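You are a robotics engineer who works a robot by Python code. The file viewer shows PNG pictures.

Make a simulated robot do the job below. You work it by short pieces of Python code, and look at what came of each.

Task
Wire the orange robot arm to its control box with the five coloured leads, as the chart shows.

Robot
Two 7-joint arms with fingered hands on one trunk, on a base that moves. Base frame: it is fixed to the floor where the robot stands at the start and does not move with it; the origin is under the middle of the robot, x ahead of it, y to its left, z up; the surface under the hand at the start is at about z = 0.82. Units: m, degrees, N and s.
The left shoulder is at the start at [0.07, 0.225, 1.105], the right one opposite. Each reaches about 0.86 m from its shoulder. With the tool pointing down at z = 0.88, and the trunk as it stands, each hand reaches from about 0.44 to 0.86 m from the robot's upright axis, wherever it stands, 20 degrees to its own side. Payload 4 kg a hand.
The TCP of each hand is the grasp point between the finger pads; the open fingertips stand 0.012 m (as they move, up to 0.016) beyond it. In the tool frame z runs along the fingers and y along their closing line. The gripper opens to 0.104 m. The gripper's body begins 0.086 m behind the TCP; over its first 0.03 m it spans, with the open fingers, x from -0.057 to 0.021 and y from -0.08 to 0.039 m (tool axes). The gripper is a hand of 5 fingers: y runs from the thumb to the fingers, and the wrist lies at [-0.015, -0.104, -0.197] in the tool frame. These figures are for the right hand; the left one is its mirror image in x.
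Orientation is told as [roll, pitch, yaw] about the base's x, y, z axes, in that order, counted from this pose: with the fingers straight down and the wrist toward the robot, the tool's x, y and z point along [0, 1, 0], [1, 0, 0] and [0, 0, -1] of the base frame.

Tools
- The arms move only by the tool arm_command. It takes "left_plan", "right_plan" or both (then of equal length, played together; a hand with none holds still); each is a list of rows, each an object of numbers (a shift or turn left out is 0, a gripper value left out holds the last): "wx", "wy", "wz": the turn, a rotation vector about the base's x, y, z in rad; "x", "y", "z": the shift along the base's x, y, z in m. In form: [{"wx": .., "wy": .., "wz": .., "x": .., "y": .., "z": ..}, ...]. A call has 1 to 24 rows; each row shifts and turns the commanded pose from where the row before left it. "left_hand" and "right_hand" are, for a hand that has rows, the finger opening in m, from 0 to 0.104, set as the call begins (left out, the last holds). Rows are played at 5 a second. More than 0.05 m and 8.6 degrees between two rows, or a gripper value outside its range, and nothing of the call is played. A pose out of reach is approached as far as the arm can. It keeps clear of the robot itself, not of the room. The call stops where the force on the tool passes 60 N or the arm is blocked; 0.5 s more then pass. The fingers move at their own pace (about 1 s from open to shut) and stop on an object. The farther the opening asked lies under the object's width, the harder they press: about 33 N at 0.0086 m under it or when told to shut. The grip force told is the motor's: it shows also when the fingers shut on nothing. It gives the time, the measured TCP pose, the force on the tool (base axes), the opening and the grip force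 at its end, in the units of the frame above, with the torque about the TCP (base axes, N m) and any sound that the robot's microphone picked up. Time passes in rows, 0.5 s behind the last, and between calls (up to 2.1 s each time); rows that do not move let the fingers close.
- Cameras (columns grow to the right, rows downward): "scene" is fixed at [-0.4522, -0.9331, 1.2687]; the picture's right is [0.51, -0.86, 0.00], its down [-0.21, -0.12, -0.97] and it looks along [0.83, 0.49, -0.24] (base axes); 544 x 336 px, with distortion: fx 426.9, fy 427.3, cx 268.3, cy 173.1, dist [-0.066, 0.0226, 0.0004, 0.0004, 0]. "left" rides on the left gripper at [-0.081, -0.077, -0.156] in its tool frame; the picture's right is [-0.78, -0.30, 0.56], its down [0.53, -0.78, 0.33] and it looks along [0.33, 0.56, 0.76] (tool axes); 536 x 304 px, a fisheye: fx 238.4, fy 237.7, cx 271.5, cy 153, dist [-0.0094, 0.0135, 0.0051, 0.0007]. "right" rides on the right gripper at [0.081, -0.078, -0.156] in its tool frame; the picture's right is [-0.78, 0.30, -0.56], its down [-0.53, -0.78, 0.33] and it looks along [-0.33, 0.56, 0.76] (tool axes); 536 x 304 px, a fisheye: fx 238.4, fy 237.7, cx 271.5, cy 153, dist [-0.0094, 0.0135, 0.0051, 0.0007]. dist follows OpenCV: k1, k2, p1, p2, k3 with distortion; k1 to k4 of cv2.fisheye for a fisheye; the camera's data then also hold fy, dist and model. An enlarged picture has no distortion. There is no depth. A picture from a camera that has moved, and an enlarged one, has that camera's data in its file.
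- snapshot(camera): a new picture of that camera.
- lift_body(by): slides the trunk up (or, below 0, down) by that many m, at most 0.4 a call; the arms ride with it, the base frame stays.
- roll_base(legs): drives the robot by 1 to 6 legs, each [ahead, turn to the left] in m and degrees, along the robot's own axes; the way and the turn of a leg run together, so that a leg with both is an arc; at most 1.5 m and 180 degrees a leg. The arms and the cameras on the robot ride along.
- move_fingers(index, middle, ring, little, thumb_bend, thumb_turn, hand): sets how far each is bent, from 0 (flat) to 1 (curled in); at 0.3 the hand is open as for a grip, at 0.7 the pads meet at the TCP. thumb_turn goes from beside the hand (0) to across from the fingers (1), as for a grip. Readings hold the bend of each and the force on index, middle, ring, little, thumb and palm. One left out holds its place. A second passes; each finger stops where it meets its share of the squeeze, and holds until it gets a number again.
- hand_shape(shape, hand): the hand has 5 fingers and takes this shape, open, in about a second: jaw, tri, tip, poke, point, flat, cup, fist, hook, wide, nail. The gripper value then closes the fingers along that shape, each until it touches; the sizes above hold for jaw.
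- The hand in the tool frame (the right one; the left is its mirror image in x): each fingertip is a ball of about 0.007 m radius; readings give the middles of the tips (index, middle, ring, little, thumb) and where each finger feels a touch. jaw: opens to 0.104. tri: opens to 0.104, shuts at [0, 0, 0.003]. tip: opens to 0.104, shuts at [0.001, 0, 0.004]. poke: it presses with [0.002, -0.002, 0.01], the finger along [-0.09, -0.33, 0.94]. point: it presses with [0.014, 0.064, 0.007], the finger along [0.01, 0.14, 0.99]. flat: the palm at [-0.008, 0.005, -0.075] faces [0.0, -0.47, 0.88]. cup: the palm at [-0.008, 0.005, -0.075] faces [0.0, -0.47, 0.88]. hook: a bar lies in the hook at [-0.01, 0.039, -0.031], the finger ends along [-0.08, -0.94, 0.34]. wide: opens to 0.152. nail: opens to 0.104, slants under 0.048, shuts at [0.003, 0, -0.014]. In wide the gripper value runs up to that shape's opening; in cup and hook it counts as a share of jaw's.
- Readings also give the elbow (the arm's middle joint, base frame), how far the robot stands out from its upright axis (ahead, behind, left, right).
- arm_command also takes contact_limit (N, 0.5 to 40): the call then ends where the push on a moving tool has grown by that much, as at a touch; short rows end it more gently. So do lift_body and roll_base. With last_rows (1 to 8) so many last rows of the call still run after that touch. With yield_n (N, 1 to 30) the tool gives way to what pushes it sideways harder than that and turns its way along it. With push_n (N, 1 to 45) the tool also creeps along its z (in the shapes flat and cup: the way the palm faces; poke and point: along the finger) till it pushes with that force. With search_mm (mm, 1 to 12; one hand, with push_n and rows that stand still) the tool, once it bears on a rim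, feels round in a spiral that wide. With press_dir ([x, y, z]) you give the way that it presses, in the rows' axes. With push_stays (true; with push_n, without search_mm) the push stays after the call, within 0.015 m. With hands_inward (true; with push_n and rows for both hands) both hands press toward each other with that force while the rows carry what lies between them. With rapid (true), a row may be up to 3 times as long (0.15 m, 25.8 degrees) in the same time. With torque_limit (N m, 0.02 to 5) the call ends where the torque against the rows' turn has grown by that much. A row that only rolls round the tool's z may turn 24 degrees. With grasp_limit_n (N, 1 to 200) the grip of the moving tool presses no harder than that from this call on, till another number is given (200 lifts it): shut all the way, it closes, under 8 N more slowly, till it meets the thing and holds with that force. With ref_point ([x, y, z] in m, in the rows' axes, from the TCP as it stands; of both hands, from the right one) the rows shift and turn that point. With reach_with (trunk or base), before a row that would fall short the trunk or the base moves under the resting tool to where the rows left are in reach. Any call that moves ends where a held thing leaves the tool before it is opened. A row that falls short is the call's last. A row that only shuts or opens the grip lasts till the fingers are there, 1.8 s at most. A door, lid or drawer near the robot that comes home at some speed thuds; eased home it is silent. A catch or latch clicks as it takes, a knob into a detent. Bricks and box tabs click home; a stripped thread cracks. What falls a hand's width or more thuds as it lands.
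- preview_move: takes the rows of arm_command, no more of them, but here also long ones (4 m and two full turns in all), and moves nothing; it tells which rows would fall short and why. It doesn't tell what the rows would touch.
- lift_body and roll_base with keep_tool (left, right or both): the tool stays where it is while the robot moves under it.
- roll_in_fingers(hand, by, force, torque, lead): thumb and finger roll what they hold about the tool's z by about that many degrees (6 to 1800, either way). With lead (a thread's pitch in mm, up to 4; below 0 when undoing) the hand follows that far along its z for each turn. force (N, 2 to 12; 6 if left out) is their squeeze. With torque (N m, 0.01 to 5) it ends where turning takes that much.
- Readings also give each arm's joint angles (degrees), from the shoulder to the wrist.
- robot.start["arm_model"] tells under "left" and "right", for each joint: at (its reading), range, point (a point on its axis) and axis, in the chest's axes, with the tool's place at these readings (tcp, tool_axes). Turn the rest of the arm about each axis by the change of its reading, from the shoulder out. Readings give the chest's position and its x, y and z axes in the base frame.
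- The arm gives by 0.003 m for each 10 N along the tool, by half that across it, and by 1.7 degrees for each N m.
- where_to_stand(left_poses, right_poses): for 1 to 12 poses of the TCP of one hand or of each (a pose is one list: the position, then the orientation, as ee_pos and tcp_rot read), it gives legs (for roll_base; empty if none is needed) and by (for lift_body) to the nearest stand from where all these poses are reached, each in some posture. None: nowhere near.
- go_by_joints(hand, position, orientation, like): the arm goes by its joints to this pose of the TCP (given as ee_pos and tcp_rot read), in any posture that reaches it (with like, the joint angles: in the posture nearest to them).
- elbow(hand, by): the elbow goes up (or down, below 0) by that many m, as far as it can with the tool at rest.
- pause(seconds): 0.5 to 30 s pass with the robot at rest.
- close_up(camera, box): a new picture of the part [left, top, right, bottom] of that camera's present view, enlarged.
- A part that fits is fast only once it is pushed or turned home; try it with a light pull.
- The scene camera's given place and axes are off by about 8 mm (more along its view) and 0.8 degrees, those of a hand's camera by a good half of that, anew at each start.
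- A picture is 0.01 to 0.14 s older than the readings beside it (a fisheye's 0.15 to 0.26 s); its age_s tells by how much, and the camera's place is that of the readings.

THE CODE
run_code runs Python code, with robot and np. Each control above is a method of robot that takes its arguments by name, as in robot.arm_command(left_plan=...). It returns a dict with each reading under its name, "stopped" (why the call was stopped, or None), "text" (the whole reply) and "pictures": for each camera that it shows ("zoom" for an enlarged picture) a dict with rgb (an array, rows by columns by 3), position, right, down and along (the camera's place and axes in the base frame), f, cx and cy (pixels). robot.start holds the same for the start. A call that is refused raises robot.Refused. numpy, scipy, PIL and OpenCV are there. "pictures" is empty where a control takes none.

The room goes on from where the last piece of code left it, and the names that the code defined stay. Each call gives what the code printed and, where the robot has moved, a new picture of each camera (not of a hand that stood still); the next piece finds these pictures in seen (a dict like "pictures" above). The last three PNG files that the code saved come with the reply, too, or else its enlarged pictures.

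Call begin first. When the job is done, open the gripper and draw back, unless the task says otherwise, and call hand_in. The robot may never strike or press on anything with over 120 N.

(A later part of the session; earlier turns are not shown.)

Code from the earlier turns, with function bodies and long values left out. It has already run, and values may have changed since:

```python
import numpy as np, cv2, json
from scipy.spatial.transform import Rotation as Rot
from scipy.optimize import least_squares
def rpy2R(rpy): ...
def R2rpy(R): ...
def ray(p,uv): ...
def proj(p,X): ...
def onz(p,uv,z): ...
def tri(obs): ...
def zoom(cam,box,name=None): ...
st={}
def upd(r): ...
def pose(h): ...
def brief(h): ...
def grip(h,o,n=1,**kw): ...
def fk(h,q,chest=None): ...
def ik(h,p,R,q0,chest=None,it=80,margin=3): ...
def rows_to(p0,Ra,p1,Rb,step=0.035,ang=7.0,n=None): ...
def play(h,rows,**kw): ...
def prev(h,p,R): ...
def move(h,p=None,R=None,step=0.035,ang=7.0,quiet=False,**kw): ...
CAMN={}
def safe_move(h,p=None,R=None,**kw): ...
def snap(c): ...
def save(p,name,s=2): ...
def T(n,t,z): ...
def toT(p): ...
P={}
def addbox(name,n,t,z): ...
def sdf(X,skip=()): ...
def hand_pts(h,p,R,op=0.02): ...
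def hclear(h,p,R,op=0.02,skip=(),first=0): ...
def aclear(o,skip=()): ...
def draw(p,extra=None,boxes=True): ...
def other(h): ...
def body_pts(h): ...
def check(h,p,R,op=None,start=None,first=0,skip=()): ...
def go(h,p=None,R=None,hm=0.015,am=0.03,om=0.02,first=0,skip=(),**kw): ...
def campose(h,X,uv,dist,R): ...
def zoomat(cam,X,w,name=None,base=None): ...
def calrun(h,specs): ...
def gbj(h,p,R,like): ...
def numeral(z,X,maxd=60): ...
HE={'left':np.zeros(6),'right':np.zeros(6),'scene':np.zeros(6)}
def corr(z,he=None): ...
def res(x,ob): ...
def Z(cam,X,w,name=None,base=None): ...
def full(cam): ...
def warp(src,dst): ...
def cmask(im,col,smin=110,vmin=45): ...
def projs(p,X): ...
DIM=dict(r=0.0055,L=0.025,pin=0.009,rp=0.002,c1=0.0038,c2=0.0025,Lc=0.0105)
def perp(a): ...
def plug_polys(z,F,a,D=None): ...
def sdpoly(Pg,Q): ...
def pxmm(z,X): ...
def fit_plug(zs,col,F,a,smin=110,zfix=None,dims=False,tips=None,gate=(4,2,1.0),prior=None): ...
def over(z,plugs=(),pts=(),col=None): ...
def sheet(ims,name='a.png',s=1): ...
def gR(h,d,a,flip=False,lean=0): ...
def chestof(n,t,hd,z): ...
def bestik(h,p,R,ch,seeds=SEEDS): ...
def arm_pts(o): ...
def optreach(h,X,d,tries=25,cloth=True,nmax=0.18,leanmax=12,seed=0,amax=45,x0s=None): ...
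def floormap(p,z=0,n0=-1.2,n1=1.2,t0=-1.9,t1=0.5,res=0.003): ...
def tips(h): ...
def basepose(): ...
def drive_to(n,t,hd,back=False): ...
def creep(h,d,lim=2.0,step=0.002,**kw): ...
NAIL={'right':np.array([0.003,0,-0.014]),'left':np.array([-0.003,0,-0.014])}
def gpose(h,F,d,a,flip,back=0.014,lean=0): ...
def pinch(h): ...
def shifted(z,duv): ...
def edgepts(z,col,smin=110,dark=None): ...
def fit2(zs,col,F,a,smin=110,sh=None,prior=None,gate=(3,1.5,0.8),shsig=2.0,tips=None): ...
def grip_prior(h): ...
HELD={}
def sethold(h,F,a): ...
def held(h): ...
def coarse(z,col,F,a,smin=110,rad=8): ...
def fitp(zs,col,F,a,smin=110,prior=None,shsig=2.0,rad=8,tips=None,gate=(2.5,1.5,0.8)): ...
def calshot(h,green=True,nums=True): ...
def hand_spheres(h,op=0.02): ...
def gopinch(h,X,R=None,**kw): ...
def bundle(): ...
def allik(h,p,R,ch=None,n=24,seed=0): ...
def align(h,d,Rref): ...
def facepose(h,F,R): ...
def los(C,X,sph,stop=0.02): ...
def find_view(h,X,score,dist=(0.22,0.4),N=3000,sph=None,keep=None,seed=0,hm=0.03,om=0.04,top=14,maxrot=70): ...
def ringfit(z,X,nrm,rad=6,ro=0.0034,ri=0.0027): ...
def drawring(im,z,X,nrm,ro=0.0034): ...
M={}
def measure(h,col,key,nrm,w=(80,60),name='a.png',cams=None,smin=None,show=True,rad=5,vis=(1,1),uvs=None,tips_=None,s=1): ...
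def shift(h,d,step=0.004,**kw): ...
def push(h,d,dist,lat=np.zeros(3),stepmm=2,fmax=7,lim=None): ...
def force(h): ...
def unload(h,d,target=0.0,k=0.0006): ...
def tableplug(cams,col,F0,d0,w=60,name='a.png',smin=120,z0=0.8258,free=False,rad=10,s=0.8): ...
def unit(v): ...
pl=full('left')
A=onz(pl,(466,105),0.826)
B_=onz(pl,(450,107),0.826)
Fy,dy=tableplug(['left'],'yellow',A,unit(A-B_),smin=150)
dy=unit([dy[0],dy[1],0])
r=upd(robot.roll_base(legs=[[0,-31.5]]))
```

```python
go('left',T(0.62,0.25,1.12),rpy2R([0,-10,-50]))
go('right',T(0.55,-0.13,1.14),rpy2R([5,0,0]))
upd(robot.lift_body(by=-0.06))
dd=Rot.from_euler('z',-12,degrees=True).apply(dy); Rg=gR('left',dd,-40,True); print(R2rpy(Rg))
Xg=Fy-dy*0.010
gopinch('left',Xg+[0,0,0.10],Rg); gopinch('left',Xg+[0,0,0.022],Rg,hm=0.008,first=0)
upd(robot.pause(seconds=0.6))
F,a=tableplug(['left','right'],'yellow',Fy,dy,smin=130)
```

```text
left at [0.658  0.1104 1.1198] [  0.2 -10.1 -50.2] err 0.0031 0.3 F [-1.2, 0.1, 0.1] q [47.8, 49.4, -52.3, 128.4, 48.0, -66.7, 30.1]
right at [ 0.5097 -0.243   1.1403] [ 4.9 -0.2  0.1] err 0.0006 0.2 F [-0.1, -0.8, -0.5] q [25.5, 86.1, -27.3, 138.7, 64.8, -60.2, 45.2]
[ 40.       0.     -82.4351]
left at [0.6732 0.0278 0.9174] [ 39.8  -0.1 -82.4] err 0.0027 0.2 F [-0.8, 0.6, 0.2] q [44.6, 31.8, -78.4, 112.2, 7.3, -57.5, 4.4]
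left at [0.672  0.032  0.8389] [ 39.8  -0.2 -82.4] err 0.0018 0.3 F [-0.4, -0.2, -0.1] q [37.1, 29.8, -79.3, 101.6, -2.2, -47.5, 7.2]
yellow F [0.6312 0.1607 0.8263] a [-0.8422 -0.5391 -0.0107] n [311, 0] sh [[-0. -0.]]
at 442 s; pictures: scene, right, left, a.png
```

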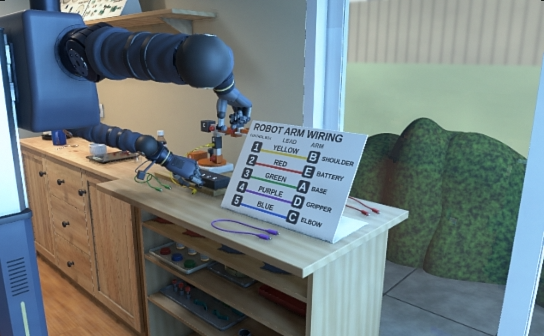

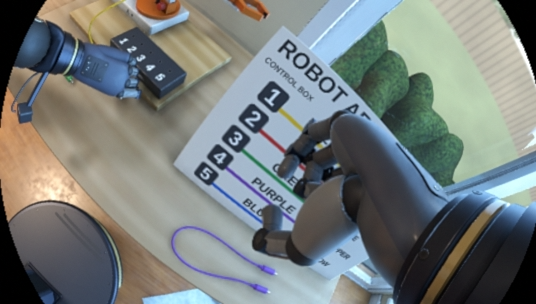

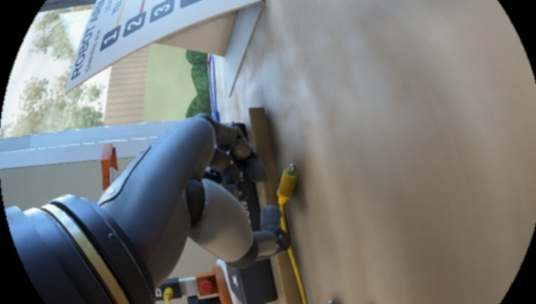

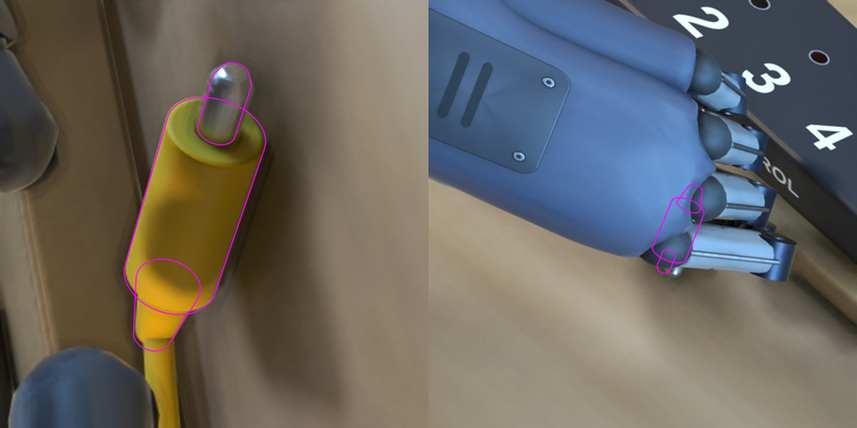

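```python
def touchdown(h,Xg,R,lim=2.0):
    move(h,np.array(Xg)+[0,0,0.009]-R@NAIL[h],R,step=0.005,quiet=True,contact_limit=3)
    if st['stopped']: print('early touch',st[h+'_touch'],st[h+'_finger forces'])
    else: creep(h,[0,0,-0.014],lim,0.0015)
    p,R=pose(h); f=np.array(st[h+'_fingertips']); print('tips z',[round((p+R@f[i])[2],4) for i in(0,4)],'pinch',toT(pinch(h)),st[h+'_finger forces'],st.get(h+'_touch'))
Fy=F; Xg=Fy-dy*0.010; Xg[2]=0.826
touchdown('left',Xg,Rg)
grip('left',0.0,n=3,grasp_limit_n=8); print(tips('left'),st['left_touch'])
z1=Z('left',pinch('left'),80)
shift('left',[0,0,0.012],step=0.004); print(tips('left'))
z2=Z('left',pinch('left'),80); sheet([z1['rgb'],z2['rgb']],'a.png',0.7)
```

```text
STOPPED stopped in row 7 (left hand): the force on the tool changed by as much as was asked; the commanded pose now lies on the row's line, as far along as the tool got
tips z [np.float64(0.8282), np.float64(0.8291)] pinch [0.6384 0.1649 0.8282] [0.0, 0.1, 0.0, 0.0, 0.1, 0.0] [[-0.0004, 0.0153, 0.0046], None, None, None, None]
op 0.0077 gf 3.8 idx [-0.0044  0.0096 -0.0134] th [-0.0029 -0.0124 -0.0158] ff [3.4, 0.1, 0.1, 0.0, 3.1, 0.0] [[-0.0043, 0.0036, -0.0123], None, None, None, [-0.0023, -0.0075, -0.012]]
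op 0.0077 gf 3.8 idx [-0.0044  0.0096 -0.0134] th [-0.0029 -0.0124 -0.0158] ff [2.7, 0.0, 0.0, 0.0, 2.7, 0.0]
at 448 s; pictures: scene, left, a.png
```

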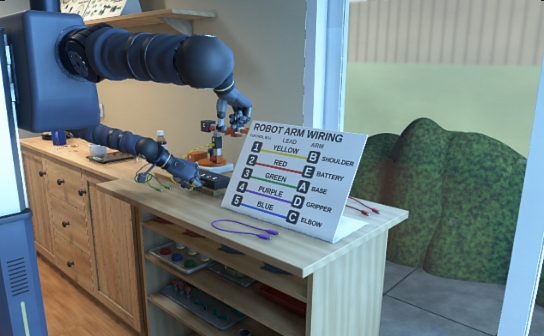

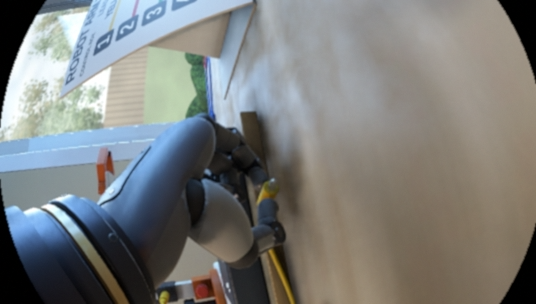

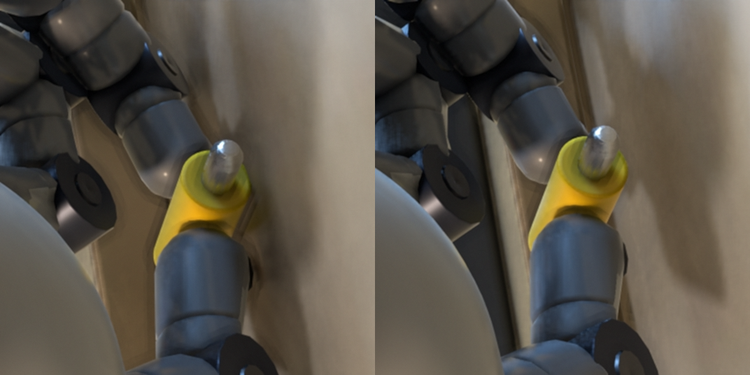

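```python
def Rz(a): return Rot.from_euler('z',a,degrees=True).as_matrix()
R2=Rz(30)@Rg
gopinch('left',T(0.60,0.155,0.84),Rg,hm=0.002,step=0.01)
gopinch('left',T(0.562,0.135,0.836),R2,hm=0.002,step=0.01,ang=4)
creep('left',[0,0,-0.012],1.5,0.0015); print(tips('left'),toT(pinch('left')))
grip('left',0.026,n=3)
shift('left',[0,0,0.035],step=0.007); upd(robot.pause(seconds=0.6))
F,a=tableplug(['left'],'yellow',T(0.562,0.135,0.826)+Rz(30)@dd*0.010,Rz(30)@dd,smin=130,w=80)
```

```text
left at [0.6293 0.0258 0.8325] [ 40.1   0.4 -82.3] err 0.0017 0.4 F [0.2, 0.2, 0.1] q [33.4, 28.7, -80.9, 105.4, -7.9, -52.6, 9.5]
left at [0.5876 0.0202 0.8261] [ 39.8  -0.2 -52.6] err 0.0014 0.3 F [-0.3, -0.1, -1.1] q [22.0, 13.1, -76.4, 100.8, -26.7, -81.4, 25.4]
STOPPED stopped in row 7 (left hand): the force on the tool changed by as much as was asked; the commanded pose now lies on the row's line, as far along as the tool got
op 0.0064 gf 4.0 idx [-0.0039  0.0088 -0.0132] th [-0.0026 -0.0136 -0.0143] ff [4.2, 0.0, 0.1, 0.0, 3.7, 0.0] [0.5634 0.135  0.8286]
yellow F [0.553  0.1295 0.826 ] a [-0.6625 -0.749   0.0094] n [178] sh []
at 457 s; pictures: scene, left, a.png
```

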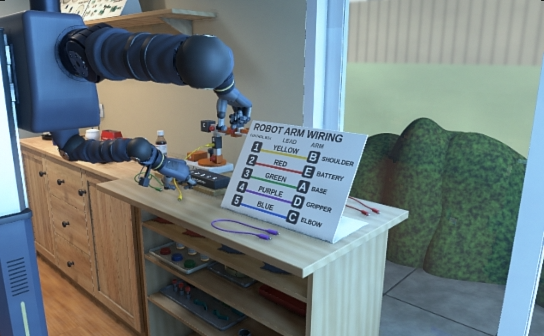

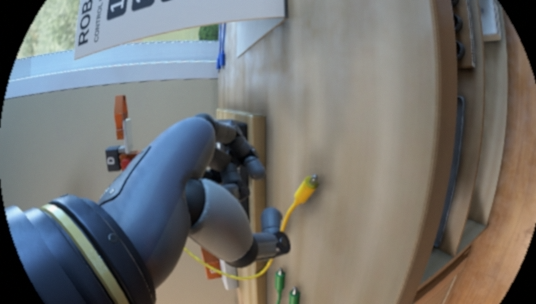

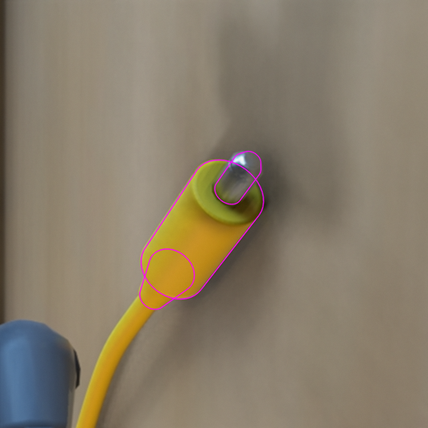

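```python
Fy,dy=F,unit([a[0],a[1],0])
DOWN=np.array([0,0,-1.])
def vR(h,phi,a,flip):
    a=np.radians(a); e=T(np.cos(np.radians(phi)),np.sin(np.radians(phi)),0); z=e*np.cos(a)+DOWN*np.sin(a); ee=(DOWN-z*np.sin(a))/np.cos(a)
    x=-ee if (h=='right')!=flip else ee
    return np.array([x,np.cross(z,x),z]).T
rowd=unit(P['n1']-P['n5']); nrm_=np.cross(rowd,[0,0,1.])
for k in range(1,6): P['s%d'%k]=P['n%d'%k]+nrm_*0.0268-rowd*0.0007; 
print([toT(P['s%d'%k]) for k in range(1,6)])
for h,flip,a_ in (('left',True,33),('right',False,48),('left',False,48),('right',True,33)):
    p,R=gpose(h,Fy,dy,a_,flip); o=allik(h,p,R,n=12); print(h,flip,'pick',hclear(h,p,R,0.022,first=8),o[:1])
    for phi in (-90,-60,-30,0,30,60,90):
        R=vR(h,phi,a_,flip); p=P['s1']+[0,0,0.014]-R@NAIL[h]; o=allik(h,p,R,n=12); print('   ',phi,hclear(h,p,R,0.012,first=8),o[:1])
```

```text
[array([0.725 , 0.2425, 0.8729]), array([0.7247, 0.2105, 0.8729]), array([0.7244, 0.178 , 0.8728]), array([0.7237, 0.146 , 0.8728]), array([0.7234, 0.1148, 0.8728])]
left True pick (-0.0015, 'table', 15) [(33.34320652461924, array([ 19.,  25., -47.,  91.,  64., -50.,  -2.]), (0.109, 'table', 16))]
    -90 (-0.028, 'batt', 21) []
    -60 (0.0253, 'box', 11) [(21.24462938649137, array([  70.,   25., -114.,   45.,   -7.,   69.,   -9.]), (0.0686, 'toparm', 16))]
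    -30 (0.0253, 'box', 11) [(29.671849398813666, array([  30.,   30.,  -40.,   77.,  100.,  -50., -141.]), (0.1278, 'board', 16))]
    0 (0.0253, 'box', 11) [(31.4539555501186, array([ 35.,  39., -65.,  93.,  25., -16., -43.]), (0.1429, 'table', 16))]
    30 (0.025, 'box', 8) [(31.82421964009644, array([ 29.,  28., -62.,  97., -18., -48.,  -0.]), (0.1407, 'table', 16))]
    60 (0.0252, 'box', 8) [(31.786146529573035, array([ 29.,  12., -59.,  86., -32., -76.,  12.]), (0.1367, 'table', 10))]
    90 (0.025, 'box', 8) [(15.097764028573497, array([ 34.,  -6., -51.,  62., -41., -94.,  24.]), (0.1047, 'chart', 16))]
right False pick (0.0173, 'table', 21) []
    -90 (-0.0237, 'Cm', 20) []
    -60 (0.0041, 'box', 13) []
    -30 (0.0029, 'box', 14) []
    0 (0.0041, 'box', 13) []
    30 (-0.0022, 'box', 15) [(10.709890507712455, array([ 41.,  -8., -74.,  65., -17., -85., 147.]), (0.1501, 'box', 16))]
    60 (-0.0022, 'box', 15) [(24.69857256597468, array([ 37.,   6., -68.,  79., -11., -60., 121.]), (0.1424, 'box', 16))]
    90 (-0.0021, 'box', 15) [(31.52870698604402, array([ 38.,  12., -62.,  76.,  24., -36.,  74.]), (0.0906, 'chart', 15))]
left False pick (-0.0347, 'box', 21) [(-9.586677880376811, array([  60.,  -13., -112.,   13.,  126., -109.,  147.]), (0.0556, 'box', 16))]
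    -90 (0.0068, 'box', 13) [(34.94356232649597, array([ 21.,  26., -31.,  86.,  51., -42.,  32.]), (0.1431, 'board', 16))]
    -60 (0.0074, 'box', 12) [(34.92083795285199, array([ 13.,  18., -31.,  97.,   1., -49.,  83.]), (0.1316, 'table', 11))]
    -30 (0.0029, 'box', 14) [(33.16346257326897, array([ 21.,  16., -48.,  94., -23., -75., 126.]), (0.1345, 'table', 10))]
    0 (0.0041, 'box', 13) [(14.089310645829055, array([ 19.,  -9., -32.,  78., -50., -89., 135.]), (0.129, 'table', 10))]
    30 (0.0029, 'box', 14) [(4.3556993800934265, array([  36.,  -17.,  -33.,   49.,  -44., -108.,  163.]), (0.0759, 'chart', 16))]
    60 (0.0012, 'box', 14) []
    90 (-0.064, 'toparm', 20) []
right True pick (-0.0015, 'table', 15) []
    -90 (0.025, 'box', 8) []
    -60 (0.0252, 'box', 8) [(-0.401590952251901, array([ 47., -18., -82.,  48., -20., -81.,  30.]), (0.1418, 'box', 16))]
    -30 (0.025, 'box', 8) [(18.381717041744736, array([ 44.,   1., -82.,  74., -20., -61.,  14.]), (0.1418, 'table', 16))]
    0 (0.025, 'box', 8) [(30.5179336279885, array([ 40.,  12., -73.,  80.,   1., -29., -22.]), (0.1236, 'chart', 14))]
    30 (0.025, 'box', 8) [(22.11989304108885, array([  48.,   15.,  -74.,   69.,  101.,  -24., -125.]), (0.0517, 'chart', 15))]
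    60 (0.0218, 'toparm', 20) [(-11.273019412578316, array([  73.,   -0., -128.,   35.,   12.,   58.,   -6.]), (0.0116, 'chart', 14))]
    90 (-0.0566, 'toparm', 20) []
at 457 s; pictures: none, as the robot has not moved
```

```python
def pick(h,col,F,d,a,flip,back=0.016,smin=130,above=0.06,lift=0.02,lim=8,hm=0.004):
    R=gR(h,d,a,flip); Xg=F-d*back
    grip(h,0.022,grasp_limit_n=lim)
    if gopinch(h,Xg+[0,0,above],R) is None: return
    if gopinch(h,Xg+[0,0,0.013],R,hm=hm,step=0.015) is None: return
    upd(robot.pause(seconds=0.6))
    z=Z(h,F-d*0.013,90); F2,a2,sh,n=fitp([z],col,F,d,smin=smin,prior=lambda F_,a_:np.r_[(F_[2]-a_[2]*0.013-F[2])/0.0003,a_[2]/0.03],rad=6)
    print('refined',np.round(toT(F2-F)*1000,1),toT(a2),n); ims=[over(z,[(F2,a2)])]
    if np.linalg.norm(F2-F)<0.006 and n[0]>80: F=F2; d=unit([a2[0],a2[1],0])
    else: print('refinement not used')
    R=gR(h,d,a,flip); Xg=F-d*back
    touchdown(h,Xg,R)
    grip(h,0.0,n=3,grasp_limit_n=lim); print(tips(h),st.get(h+'_touch'))
    shift(h,[0,0,lift],step=0.005); upd(robot.pause(seconds=0.5)); print(tips(h))
    p,R1=pose(h); at=R.T@d; HELD[h]=(NAIL[h]+np.array([0,-0.002,0.004])+at*back,at)
    F0,a0=held(h); z=Z(h,F0-a0*0.013,80); Fh,ah,sh,n=fitp([z],col,F0,a0,smin=smin,prior=hold_prior(h)); sethold(h,Fh,ah)
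    ims.append(over(z,[(Fh,ah)])); sheet(ims,'a.png',0.8); return True
def hold_prior(h):
    p,R=pose(h); f=np.array(st[h+'_fingertips']); m=p+R@((f[0]+f[4])/2+[0,0,0.0045])
    def pr(F,a):
        d=m-F; d=d-a*(d@a); return np.r_[d/0.002,(a@R[:,1])/0.05]
    return pr
shift('left',[0,0,0.03],step=0.015)
pick('left','yellow',Fy,dy,30,True)
```

```text
left at [0.5782 0.0166 0.8729] [-30.1  -0.1 -53.6] err 0.0011 0.2 F [-0.2, -0.8, 0.3] q [19.6, 25.5, -42.9, 101.7, 57.7, -59.0, 7.6]
left at [0.575  0.0176 0.825 ] [-30.1  -0.1 -53.6] err 0.0025 0.2 F [0.3, 0.5, -0.5] q [17.5, 24.1, -44.2, 94.8, 58.6, -53.5, 1.1]
refined [0.6 0.5 0.2] [-0.6631 -0.7485 -0.0015] [233]
STOPPED stopped in row 7 (left hand): the force on the tool changed by as much as was asked; the commanded pose now lies on the row's line, as far along as the tool got
tips z [np.float64(0.8274), np.float64(0.8278)] pinch [0.5667 0.1423 0.8278] [0.1, 0.0, 0.1, 0.0, 0.5, 0.0] [None, None, None, None, [0.0014, -0.0205, -0.0082]]
op 0.0064 gf 7.8 idx [-0.0032  0.0078 -0.0143] th [-0.0031 -0.0125 -0.0147] ff [5.2, 0.1, 0.0, 0.1, 5.0, 0.0] [[-0.0045, 0.0039, -0.0125], None, None, None, [-0.002, -0.0088, -0.0142]]
op 0.0047 gf 7.8 idx [-0.0032  0.0078 -0.0143] th [-0.0018 -0.0133 -0.0147] ff [6.9, 0.1, 0.1, 0.0, 6.2, 0.0]
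held F [-0.0132 -0.0014  0.0024] a [-0.7749 -0.0396  0.6308] tilt 39.1 side -2.3 back 18.8 off [3.9 2.1 5. ]
at 468 s; pictures: scene, left, a.png
```

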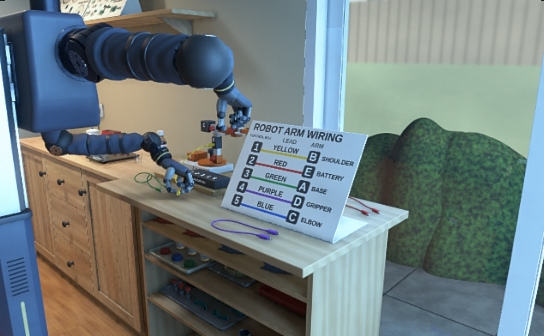

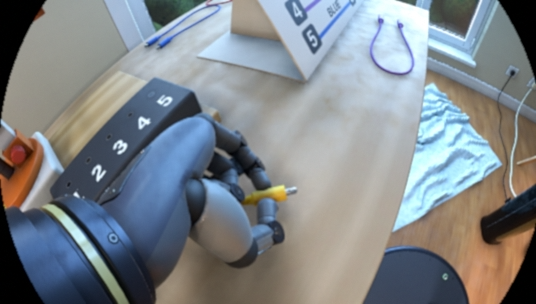

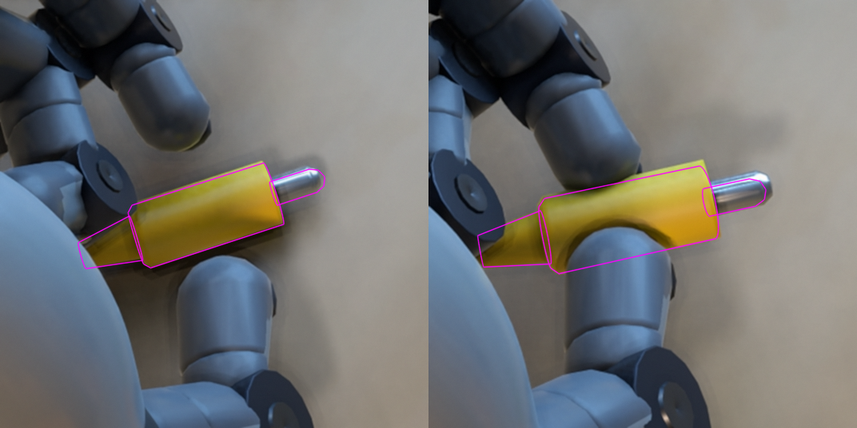

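```python
def slerp(Ra,Rb,f): return Rot.from_rotvec(Rot.from_matrix(Rb@Ra.T).as_rotvec()*f).as_matrix()@Ra
def nominal_hold(h,a,flip,back=0.016):
    s=-1 if (h=='right')!=flip else 1; at=np.array([s*np.cos(np.radians(a)),0,np.sin(np.radians(a))])
    HELD[h]=(NAIL[h]+np.array([0,-0.002,0.004])+at*back,at)
nominal_hold('left',30,True)
grip('left',0.0,n=3,grasp_limit_n=18); print(tips('left'),st['left_touch'])
Ri=vR('left',40,30,True); Ra=pose('left')[1]
gopinch('left',T(0.58,0.15,0.90),slerp(Ra,Ri,0.2),hm=0.004,step=0.015,ang=5)
gopinch('left',T(0.64,0.18,0.94),slerp(Ra,Ri,0.6),step=0.015,ang=5)
go('left',facepose('left',P['s1']+[0,0,0.04],Ri),Ri,step=0.015,ang=5); print(tips('left'))
p,R=pose('left'); cr=p+R@CAMN['left'][0]; vr=unit(P['s1']-cr); print(toT(cr),toT(vr))
```

```text
op 0.0032 gf 8.5 idx [-0.0036  0.0073 -0.0126] th [-0.0034 -0.0127 -0.0138] ff [8.3, 0.1, 0.0, 0.0, 7.0, 0.0] [[-0.0029, 0.0041, -0.0117], None, None, None, [-0.0035, -0.008, -0.0116]]
left at [0.5983 0.0259 0.8856] [-11.7  -1.  -55.3] err 0.0021 0.4 F [0.1, 0.1, -1.0] q [23.1, 25.5, -47.1, 109.0, 39.1, -65.2, 12.5]
left at [0.6692 0.0434 0.9314] [ 24.   -1.4 -59. ] err 0.0037 0.3 F [-0.4, -0.4, -0.1] q [32.3, 23.3, -57.0, 112.6, 10.3, -75.9, 9.3]
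left at [0.7719 0.0874 0.9269] [ 60.1  -0.1 -62.1] err 0.0022 0.2 F [-0.2, -0.6, -0.6] q [34.7, 25.5, -66.7, 100.2, -21.7, -65.5, 5.5]
op 0.0034 gf 7.7 idx [-0.0036  0.0073 -0.0126] th [-0.0031 -0.0118 -0.0151] ff [7.8, 0.0, 0.1, 0.0, 7.4, 0.0]
[0.5521 0.1945 0.934 ] [ 0.9121  0.2531 -0.3224]
at 475 s; pictures: scene, left
```

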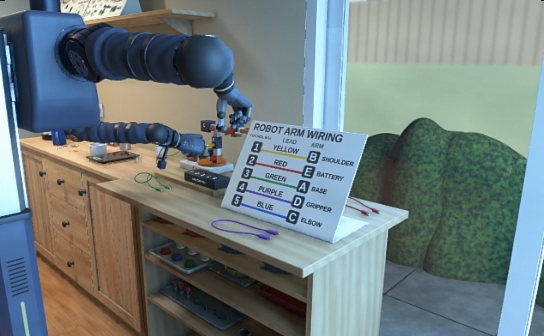

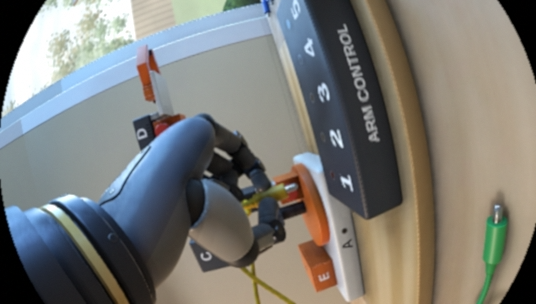

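```python
def future_pts(h,d):
    X,r=body_pts(h); return np.vstack([X,X+d]),np.r_[r,r]
def find_view(h,X,score,dist=(0.22,0.4),N=3000,sph=None,sphl=None,keep=None,seed=0,hm=0.03,om=0.04,top=14,maxrot=70,Ra=None,direct=True):
    rn=np.random.default_rng(seed); p0,Rcur=pose(h); Ra=Rcur if Ra is None else Ra; t,Rc=CAMN[h]; cands=[]
    if sph is None: sph=body_pts(other(h))
    if sphl is None: sphl=sph
    for k in range(N):
        w=rn.normal(0,1,3); R=Rot.from_rotvec(w/np.linalg.norm(w)*np.radians(maxrot)*rn.uniform()**0.5).as_matrix()@Ra
        uv=np.array([rn.uniform(290,440),rn.uniform(40,240)])
        if uv[1]>130 and uv[0]<335: continue
        if h=='right': uv[0]=540-uv[0]
        D=rn.uniform(*dist); p=campose(h,X,uv,D,R); C=p+R@t
        sc=score((X-C)/D)-D*1.5-0.1*Rot.from_matrix(R@Ra.T).magnitude()
        cands.append((sc,p,R,C))
    cands.sort(key=lambda c:-c[0]); tried=0
    for sc,p,R,C in cands:
        if hclear(h,p,R,st[h+'_opening'])[0]<hm: continue
        Xh,rh=hand_pts(h,p,R)
        if (np.linalg.norm(Xh[:,None]-sph[0][None],axis=2)-rh[:,None]-sph[1][None]).min()<om: continue
        if keep is not None and (np.linalg.norm(Xh[:,None]-keep[None],axis=2)-rh[:,None]).min()<0.025: continue
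        d1,d2=los(C,X,sphl)
        if d1<0.003 or d2<0.001: continue
        q,e=ik(h,p,R,st[h+'_joint angles'],it=25)
        if e>1e-3 or aclear(fk(h,q)[2])[0]<0.05: continue
        if not direct: print('view %.2f cam'%sc,toT(C),'tcp',toT(p),np.round(R2rpy(R)),'dir',toT(unit(X-C)),np.round(q)); return p,R
        c=check(h,p,R); tried+=1
        if c['hand'][0]>hm*0.7 and c['arm'][0]>0.04 and c['oth']>om*0.7 and c['ik']<0.002 and prev(h,p,R).startswith('every'):
            print('view %.2f cam'%sc,toT(C),'tcp',toT(p),np.round(R2rpy(R)),'dir',toT(unit(X-C))); return p,R
        if tried>top: break
    print('no view'); return None
hv=unit([vr[0],vr[1],0]); X_,r_=body_pts('left')
v=find_view('right',P['s1']+[0,0,0.008],lambda v:-1.3*abs(unit([v[0],v[1],0])@hv)-abs(v[2]+0.4),sph=future_pts('left',DOWN*0.04),sphl=(X_+DOWN*0.025,r_),N=8000,maxrot=100,top=25,dist=(0.22,0.45),hm=0.025,om=0.03)
```

```text
view -1.34 cam [0.744  0.1576 1.2996] tcp [0.7521 0.0625 1.1338] [-6. 28. -8.] dir [-0.0444  0.1984 -0.9791]
at 475 s; pictures: scene
```

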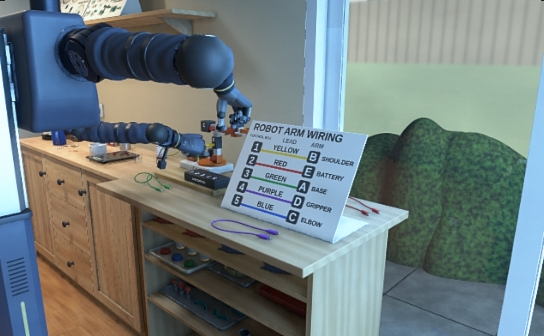

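```python
z=Z('scene',P['s2']+[0,0,0.025],60); print(z['rgb'].shape,z['f'],z['cx'],z['cy'])
F0,a0=held('left'); save(over(z,[(F0,a0)],pts=[P['s%d'%k] for k in range(1,6)]),'a.png',2)
```

```text
(333, 544, 3) 2362.6 617.5 189.1
at 475 s; pictures: a.png
```

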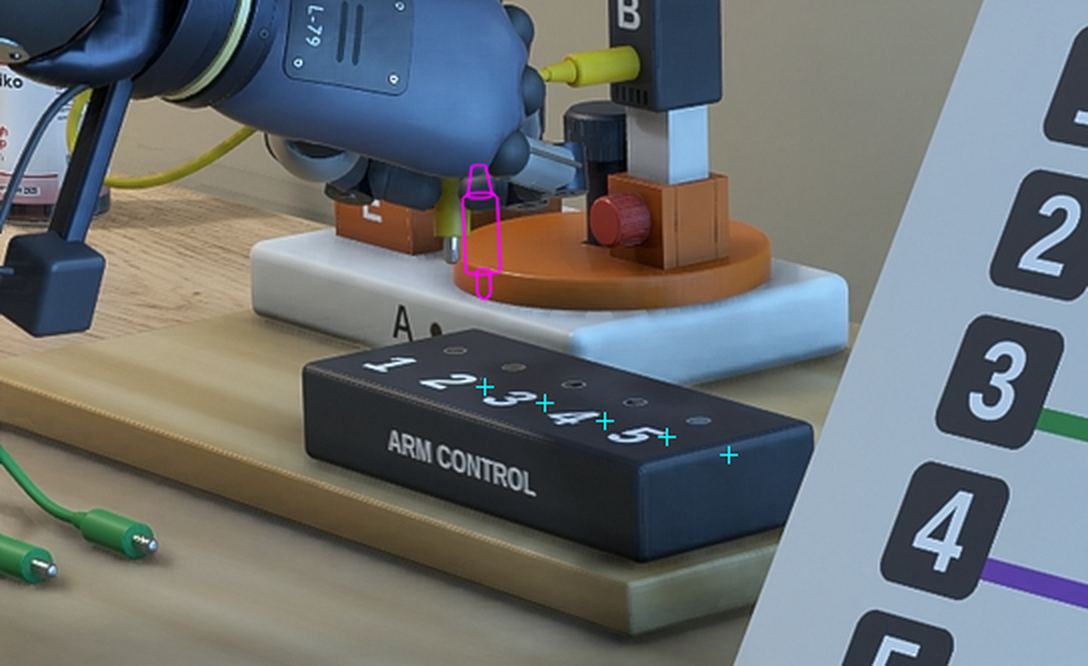

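```python
zraw=zoomat('scene',P['s2']+[0,0,0.025],60)
uvs=np.array([(455,350.5),(514,367),(574,384),(635,402),(698,420.5)])/2-0.25
s=least_squares(lambda x:np.r_[np.ravel([proj(corr(zraw,x),P['s%d'%(k+1)])-uvs[k] for k in range(5)])/0.5,x[:3]/0.008,x[3:]/0.014],np.zeros(6),x_scale=1e-3)
HE['scene']=s.x; print(s.x,np.round(s.fun[:10]*0.5,1))
shift('left',DOWN*0.017,contact_limit=3); upd(robot.pause(seconds=0.6))
measure('left','yellow','s1',DOWN,w=(90,26),cams=['left','scene'],smin=130);
```

```text
[ 0.0048  0.0003 -0.002  -0.006   0.0035 -0.01  ] [-0.2 -0.1 -0.3 -0.   0.3  0.2  0.3  0.2 -0.2 -0.3]
held F [-0.0166 -0.0027 -0.0021] a [-0.9275 -0.0583  0.3693] tilt 21.7 side -3.3 back 15.9 off [2.4 0.8 6.2]
ring [12.4, 6.5] sock [0.7269 0.2441 0.8726] dP [ 1.9  1.6 -0.3] e [array([ 2.2, -1.2]), array([ 0.6, -2.1])] n [179, 52] res [-0.1  0.   0.   0.1]
tip gap 12.5 mm lat [2.1 0.5 0. ] a [-0.1466 -0.0492 -0.988 ] ang 8.9
at 478 s; pictures: scene, left, a.png
```

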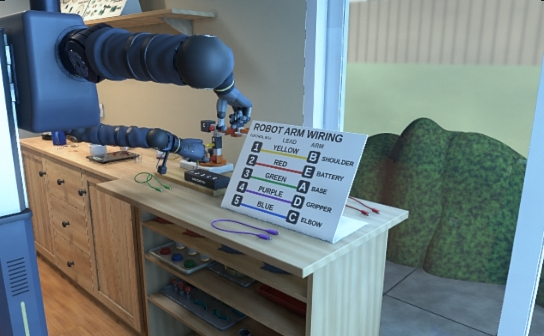

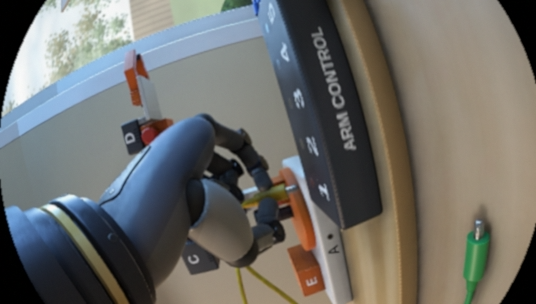

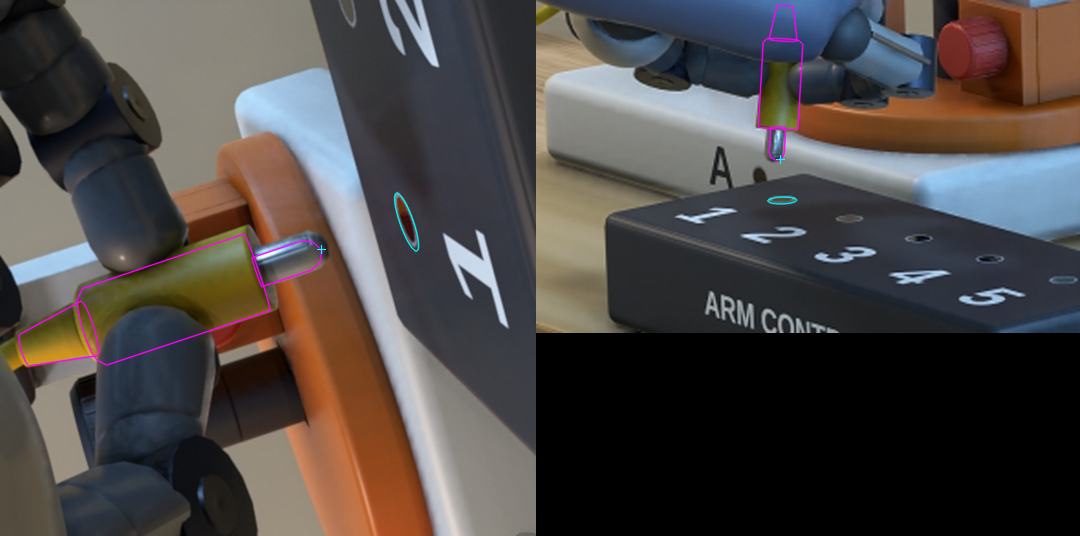

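```python
measure('left','yellow','s1',DOWN,w=(90,26),cams=['left','scene'],smin=85,tips_=[np.array([310,252.]),np.array([240.,151.5])]);
save(M['zs'][1]['rgb'][40:230,150:340],'b.png',3)
```

```text
held F [-0.0152 -0.0004  0.0023] a [-0.9105 -0.0345  0.412 ] tilt 24.3 side -2.0 back 16.6 off [4.2 2.7 9.6]
ring [12.4, 6.5] sock [0.7264 0.244  0.8727] dP [ 1.4  1.5 -0.2] e [array([ 2.2, -1.2]), array([ 0.6, -2.1])] n [211, 27] res [-0.1  0.   0.   0.1]
tip gap 11.4 mm lat [-3.8 -0.9  0. ] a [-0.0965 -0.0382 -0.9946] ang 6.0
at 478 s; pictures: a.png, b.png
```

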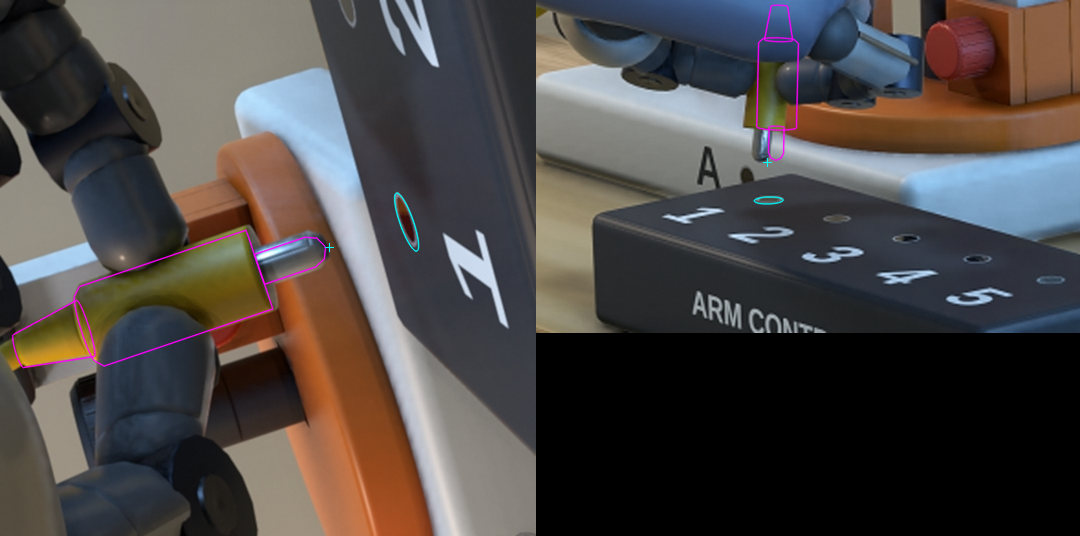

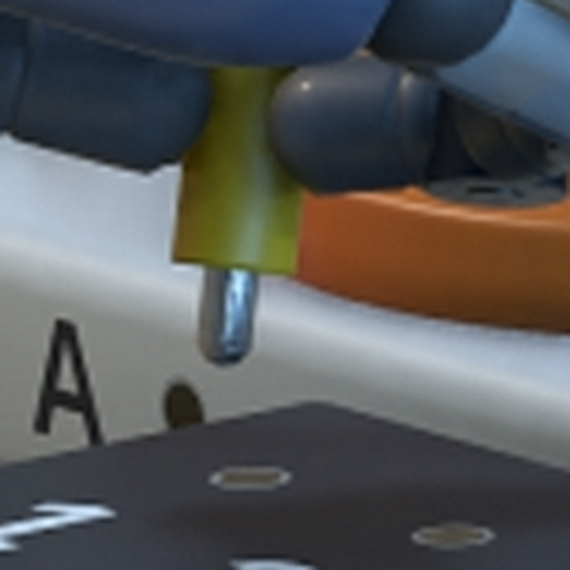

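```python
def shoot(h,key,nrm,w=(90,60),cams=None):
    cams=cams or [h,other(h)]; F0,a0=held(h); X=P[key]; mid=(F0-a0*0.03+X+np.array(nrm)*0.005)/2
    M['raw']=[Z(c,mid,ww) for c,ww in zip(cams,w)]; M['h']=h; M['key']=key; M['nrm']=np.array(nrm,float)
def solve(col,name='a.png',smin=100,rad=5,vis=(1,1),uvs=None,tips_=None,s=1,show=True,side=None):
    h,key,nrm,zs=M['h'],M['key'],M['nrm'],M['raw']; F0,a0=held(h); X=P[key]
    uv=[ringfit(z,X,nrm,rad=rad) if v else (proj(z,X),0) for z,v in zip(zs,vis)]
    if uvs: uv=[(np.array(u_,float),99) if u_ is not None else u for u,u_ in zip(uv,uvs)]
    if all(vis):
        rs=least_squares(lambda x:np.concatenate([(proj(z,X+x*1e-3)-u[0])/pxmm(z,X) for z,u in zip(zs,uv)]+[x*0.3]),np.zeros(3)); Xs=X+rs.x*1e-3; e=np.round(rs.fun[:4],1)
    else: Xs=X.copy(); e=None
    zs=[shifted(z,u[0]-proj(z,Xs)) for z,u in zip(zs,uv)]
    Rt=pose(h)[1]
    F,a,sh,n=fitp(zs,col,F0,a0,smin=smin,shsig=2.0,tips=[None if t is None else np.array(t,float) for t in tips_] if tips_ else None,prior=lambda F_,a_:np.array([(a_@Rt[:,1]+0.035)/0.06]))
    ims=[over(shifted(z,s_),[(F,a)]) for z,s_ in zip(zs,sh)]
    C=F+a*0.004; ob=[proj(shifted(z,s_),C) for z,s_ in zip(zs,sh)]
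    rs=least_squares(lambda x:np.concatenate([(proj(z,C+x*1e-3)-u)/pxmm(z,F)*(1 if v else 0.3) for z,u,v in zip(zs,ob,vis)]),np.zeros(3)); F=F+rs.x*1e-3
    sethold(h,F,a); tip=F+a*DIM['pin']; d=Xs-tip; ax=d@nrm; lat=d-ax*nrm
    print('ring',[round(u[1],1) for u in uv],'dP',np.round(toT(Xs-X)*1000,1),'e',e,'n',n,'res',np.round(rs.fun,1))
    print('tip gap %.1f mm lat'%(ax*1000),np.round(toT(lat)*1000,1),'a',toT(a),'ang %.1f'%np.degrees(np.arccos(np.clip(a@nrm,-1,1))))
    if show:
        for im,z in zip(ims,zs):
            drawring(im,z,Xs,nrm); cv2.drawMarker(im,tuple(int(v) for v in np.round(proj(z,Xs-nrm*ax))),(0,255,255),cv2.MARKER_CROSS,9,1)
        ims=[cv2.resize(i[:,106:439],(536,536),interpolation=cv2.INTER_CUBIC) if i.shape[0]<400 else i for i in ims]
        sheet(ims,name,s)
    M.update(F=F,a=a,X=Xs,zs=zs,gap=ax,lat=lat); return M
def realign(h,nrm,gap,maxang=None,lim=3):
    """turn about the pin tip to line up, and put the tip `gap` before the socket (relative to last solve)"""
    p0,R0_=pose(h); R=align(h,nrm,R0_); tipt=HELD[h][0]+HELD[h][1]*DIM['pin']
    tip=p0+R0_@tipt+M['lat']+np.array(nrm)*(M['gap']-gap); p=tip-R@tipt
    print('clear now/inserted',hclear(h,p,R,0.012,first=7),hclear(h,p+np.array(nrm)*(gap+0.01),R,0.012,first=7))
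    return play(h,rows_to(p0,R0_,p,R,step=0.004,ang=2),contact_limit=lim)
nominal_hold('left',24,True)
shoot('left','s1',DOWN,w=(90,26),cams=['left','scene']); solve('yellow',smin=90);
```

```text
held F [-0.0172 -0.0027 -0.0029] a [-0.912  -0.0374  0.4085] tilt 24.1 side -2.1 back 16.4 off [2.  0.4 4.6]
ring [12.1, 6.5] dP [ 0.7  1.1 -0.1] e [ 0.4 -0.4 -0.1 -0.5] n [203, 53] res [-0.2  0.1  0.   0.3]
tip gap 12.2 mm lat [1.2 0.5 0. ] a [-0.1012 -0.0384 -0.9941] ang 6.2
at 478 s; pictures: a.png
```

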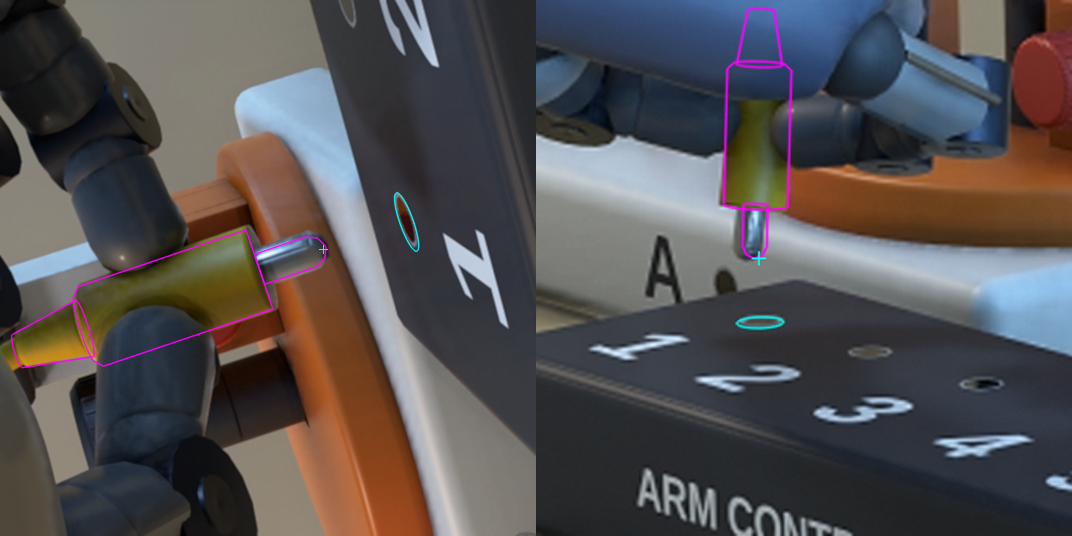

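```python
def disp2raw(z,uv):
    if uv is None: return None
    return np.array(uv,float) if z['rgb'].shape[0]>400 else np.array([106+(uv[0]+0.5)*333/536-0.5,(uv[1]+0.5)*333/536-0.5])
def tp(*uv): return [disp2raw(z,u) for z,u in zip(M['raw'],uv)]
solve('yellow',smin=70,tips_=tp((310,252),(211,246)),name='b.png',s=0.7)
realign('left',DOWN,0.005); upd(robot.pause(seconds=0.6))
shoot('left','s1',DOWN,w=(80,24),cams=['left','scene']); solve('yellow',smin=70);
```

```text
held F [-0.0176 -0.003  -0.0038] a [-0.9454 -0.0791  0.3162] tilt 18.4 side -4.5 back 15.9 off [1.7 0.8 5.3]
ring [12.1, 6.5] dP [ 0.7  1.1 -0.1] e [ 0.4 -0.4 -0.1 -0.5] n [214, 55] res [-0.1  0.1  0.   0.2]
tip gap 12.5 mm lat [3.1 1.1 0. ] a [-0.2021 -0.0686 -0.977 ] ang 12.3
clear now/inserted (0.0174, 'table', 21) (0.0024, 'table', 21)
held F [-0.0188 -0.0051 -0.0013] a [-0.9274  0.0008  0.374 ] tilt 22.0 side 0.0 back 18.3 off [ 2.4 -2.7  6. ]
ring [7.0, 6.2] dP [-0.7  0.7  3.1] e [ 2.4 -2.2 -1.1 -2.7] n [250, 43] res [-1.8  1.8  1.1  2.3]
tip gap 0.7 mm lat [-2.7 -1.5  0. ] a [ 0.0959 -0.0212 -0.9952] ang 5.6
at 480 s; pictures: scene, left, b.png, a.png
```

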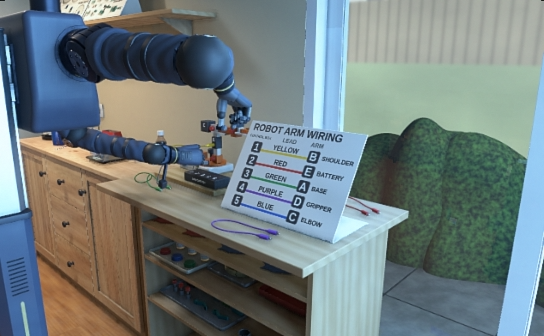

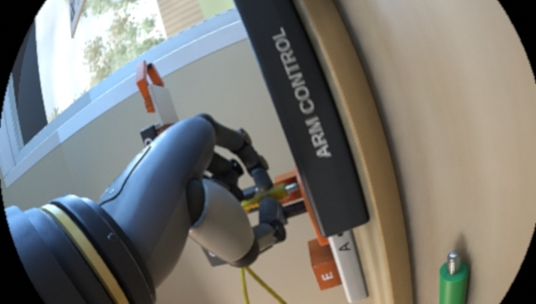

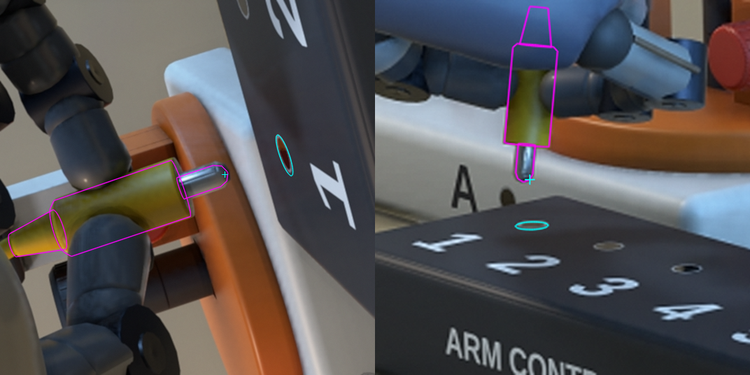

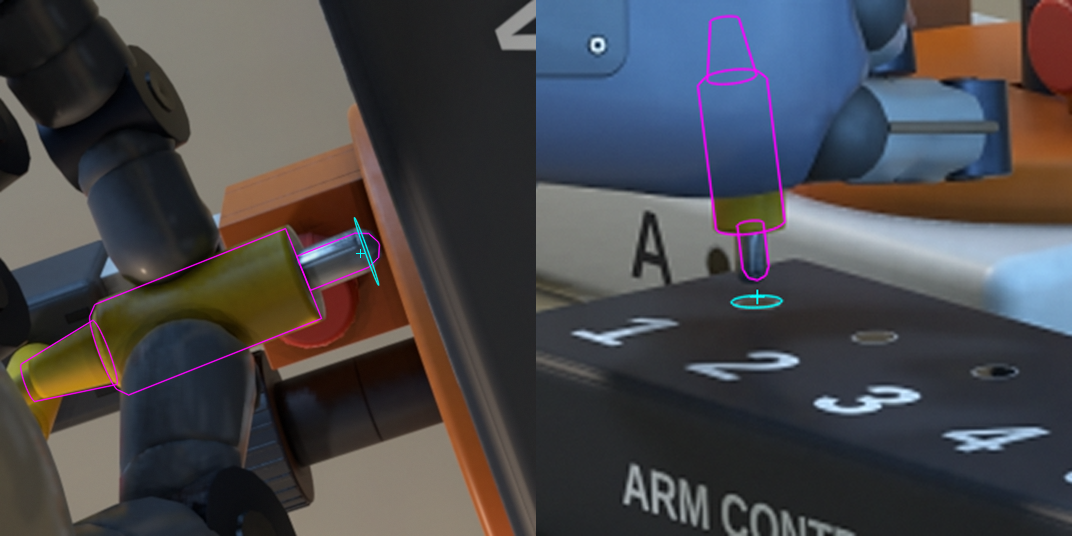

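```python
P['s1']=P['s1']+T(0.0007,0.0011,0)
HELD['left']=(np.array([-0.0176,-0.003,-0.0038]),unit([-0.9454,-0.0791,0.3162]))
solve('yellow',smin=70,vis=(0,1),tips_=tp(None,(217,266)),s=0.7); print(toT(pose('left')[0]+pose('left')[1]@CAMN['left'][0]))
```

```text
held F [-0.0191 -0.0054 -0.0022] a [-0.9247  0.0052  0.3806] tilt 22.4 side 0.3 back 18.3 off [ 2.1 -3.   5. ]
ring [0, 6.2] dP [0. 0. 0.] e None n [250, 43] res [ 0.1 -0.1 -0.  -0.1]
tip gap 3.8 mm lat [-0.6 -0.8  0. ] a [ 0.1041 -0.0199 -0.9944] ang 6.1
[0.5528 0.1937 0.8708]
at 480 s; pictures: a.png
```

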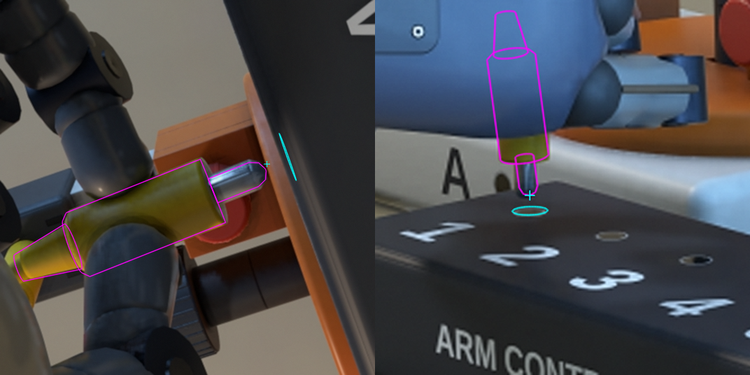

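```python
grip('left',0.0,n=2,grasp_limit_n=20); print(tips('left'))
push('left',DOWN,0.010,T(-0.0003,-0.0007,0),stepmm=2,fmax=6)
shoot('left','s1',DOWN,w=(80,24),cams=['left','scene']); solve('yellow',smin=70,vis=(0,0),s=0.8);
```

```text
op 0.0033 gf 9.1 idx [-0.0054  0.0077 -0.0132] th [-0.0031 -0.0127 -0.0151] ff [7.7, 0.0, 0.0, 0.0, 7.2, 0.0]
2.7 mm  F ax -0.0 lat [ 0.2 -0.2  0. ] gf 9.2 [7.8, 0.1, 0.1, 0.0, 7.5, 0.0]  []
5.2 mm  F ax -0.0 lat [0.1 0.2 0. ] gf 9.1 [8.0, 0.1, 0.0, 0.0, 7.6, 0.0]  []
6.7 mm  F ax 1.5 lat [-0.   0.7  0. ] gf 8.9 [9.2, 0.0, 0.0, 0.1, 9.7, 0.0]  []
8.8 mm  F ax 1.8 lat [-0.5  1.6  0. ] gf 20.0 [15.8, 0.0, 0.0, 0.0, 18.5, 0.0]  []
8.7 mm  F ax 4.8 lat [-1.9  2.8  0. ] gf 19.3 [17.1, 0.0, 0.1, 0.0, 19.6, 0.0]  []
held F [-0.0173 -0.0029 -0.0039] a [-0.9178  0.0072  0.397 ] tilt 23.4 side 0.4 back 16.4 off [ 1.5 -1.3  3.5]
ring [0, 0] dP [0. 0. 0.] e None n [222, 38] res [ 0.2 -0.2 -0.1 -0.2]
tip gap -2.6 mm lat [-0.9 -0.3  0. ] a [ 0.1192 -0.0077 -0.9928] ang 6.9
at 487 s; pictures: scene, left, a.png
```

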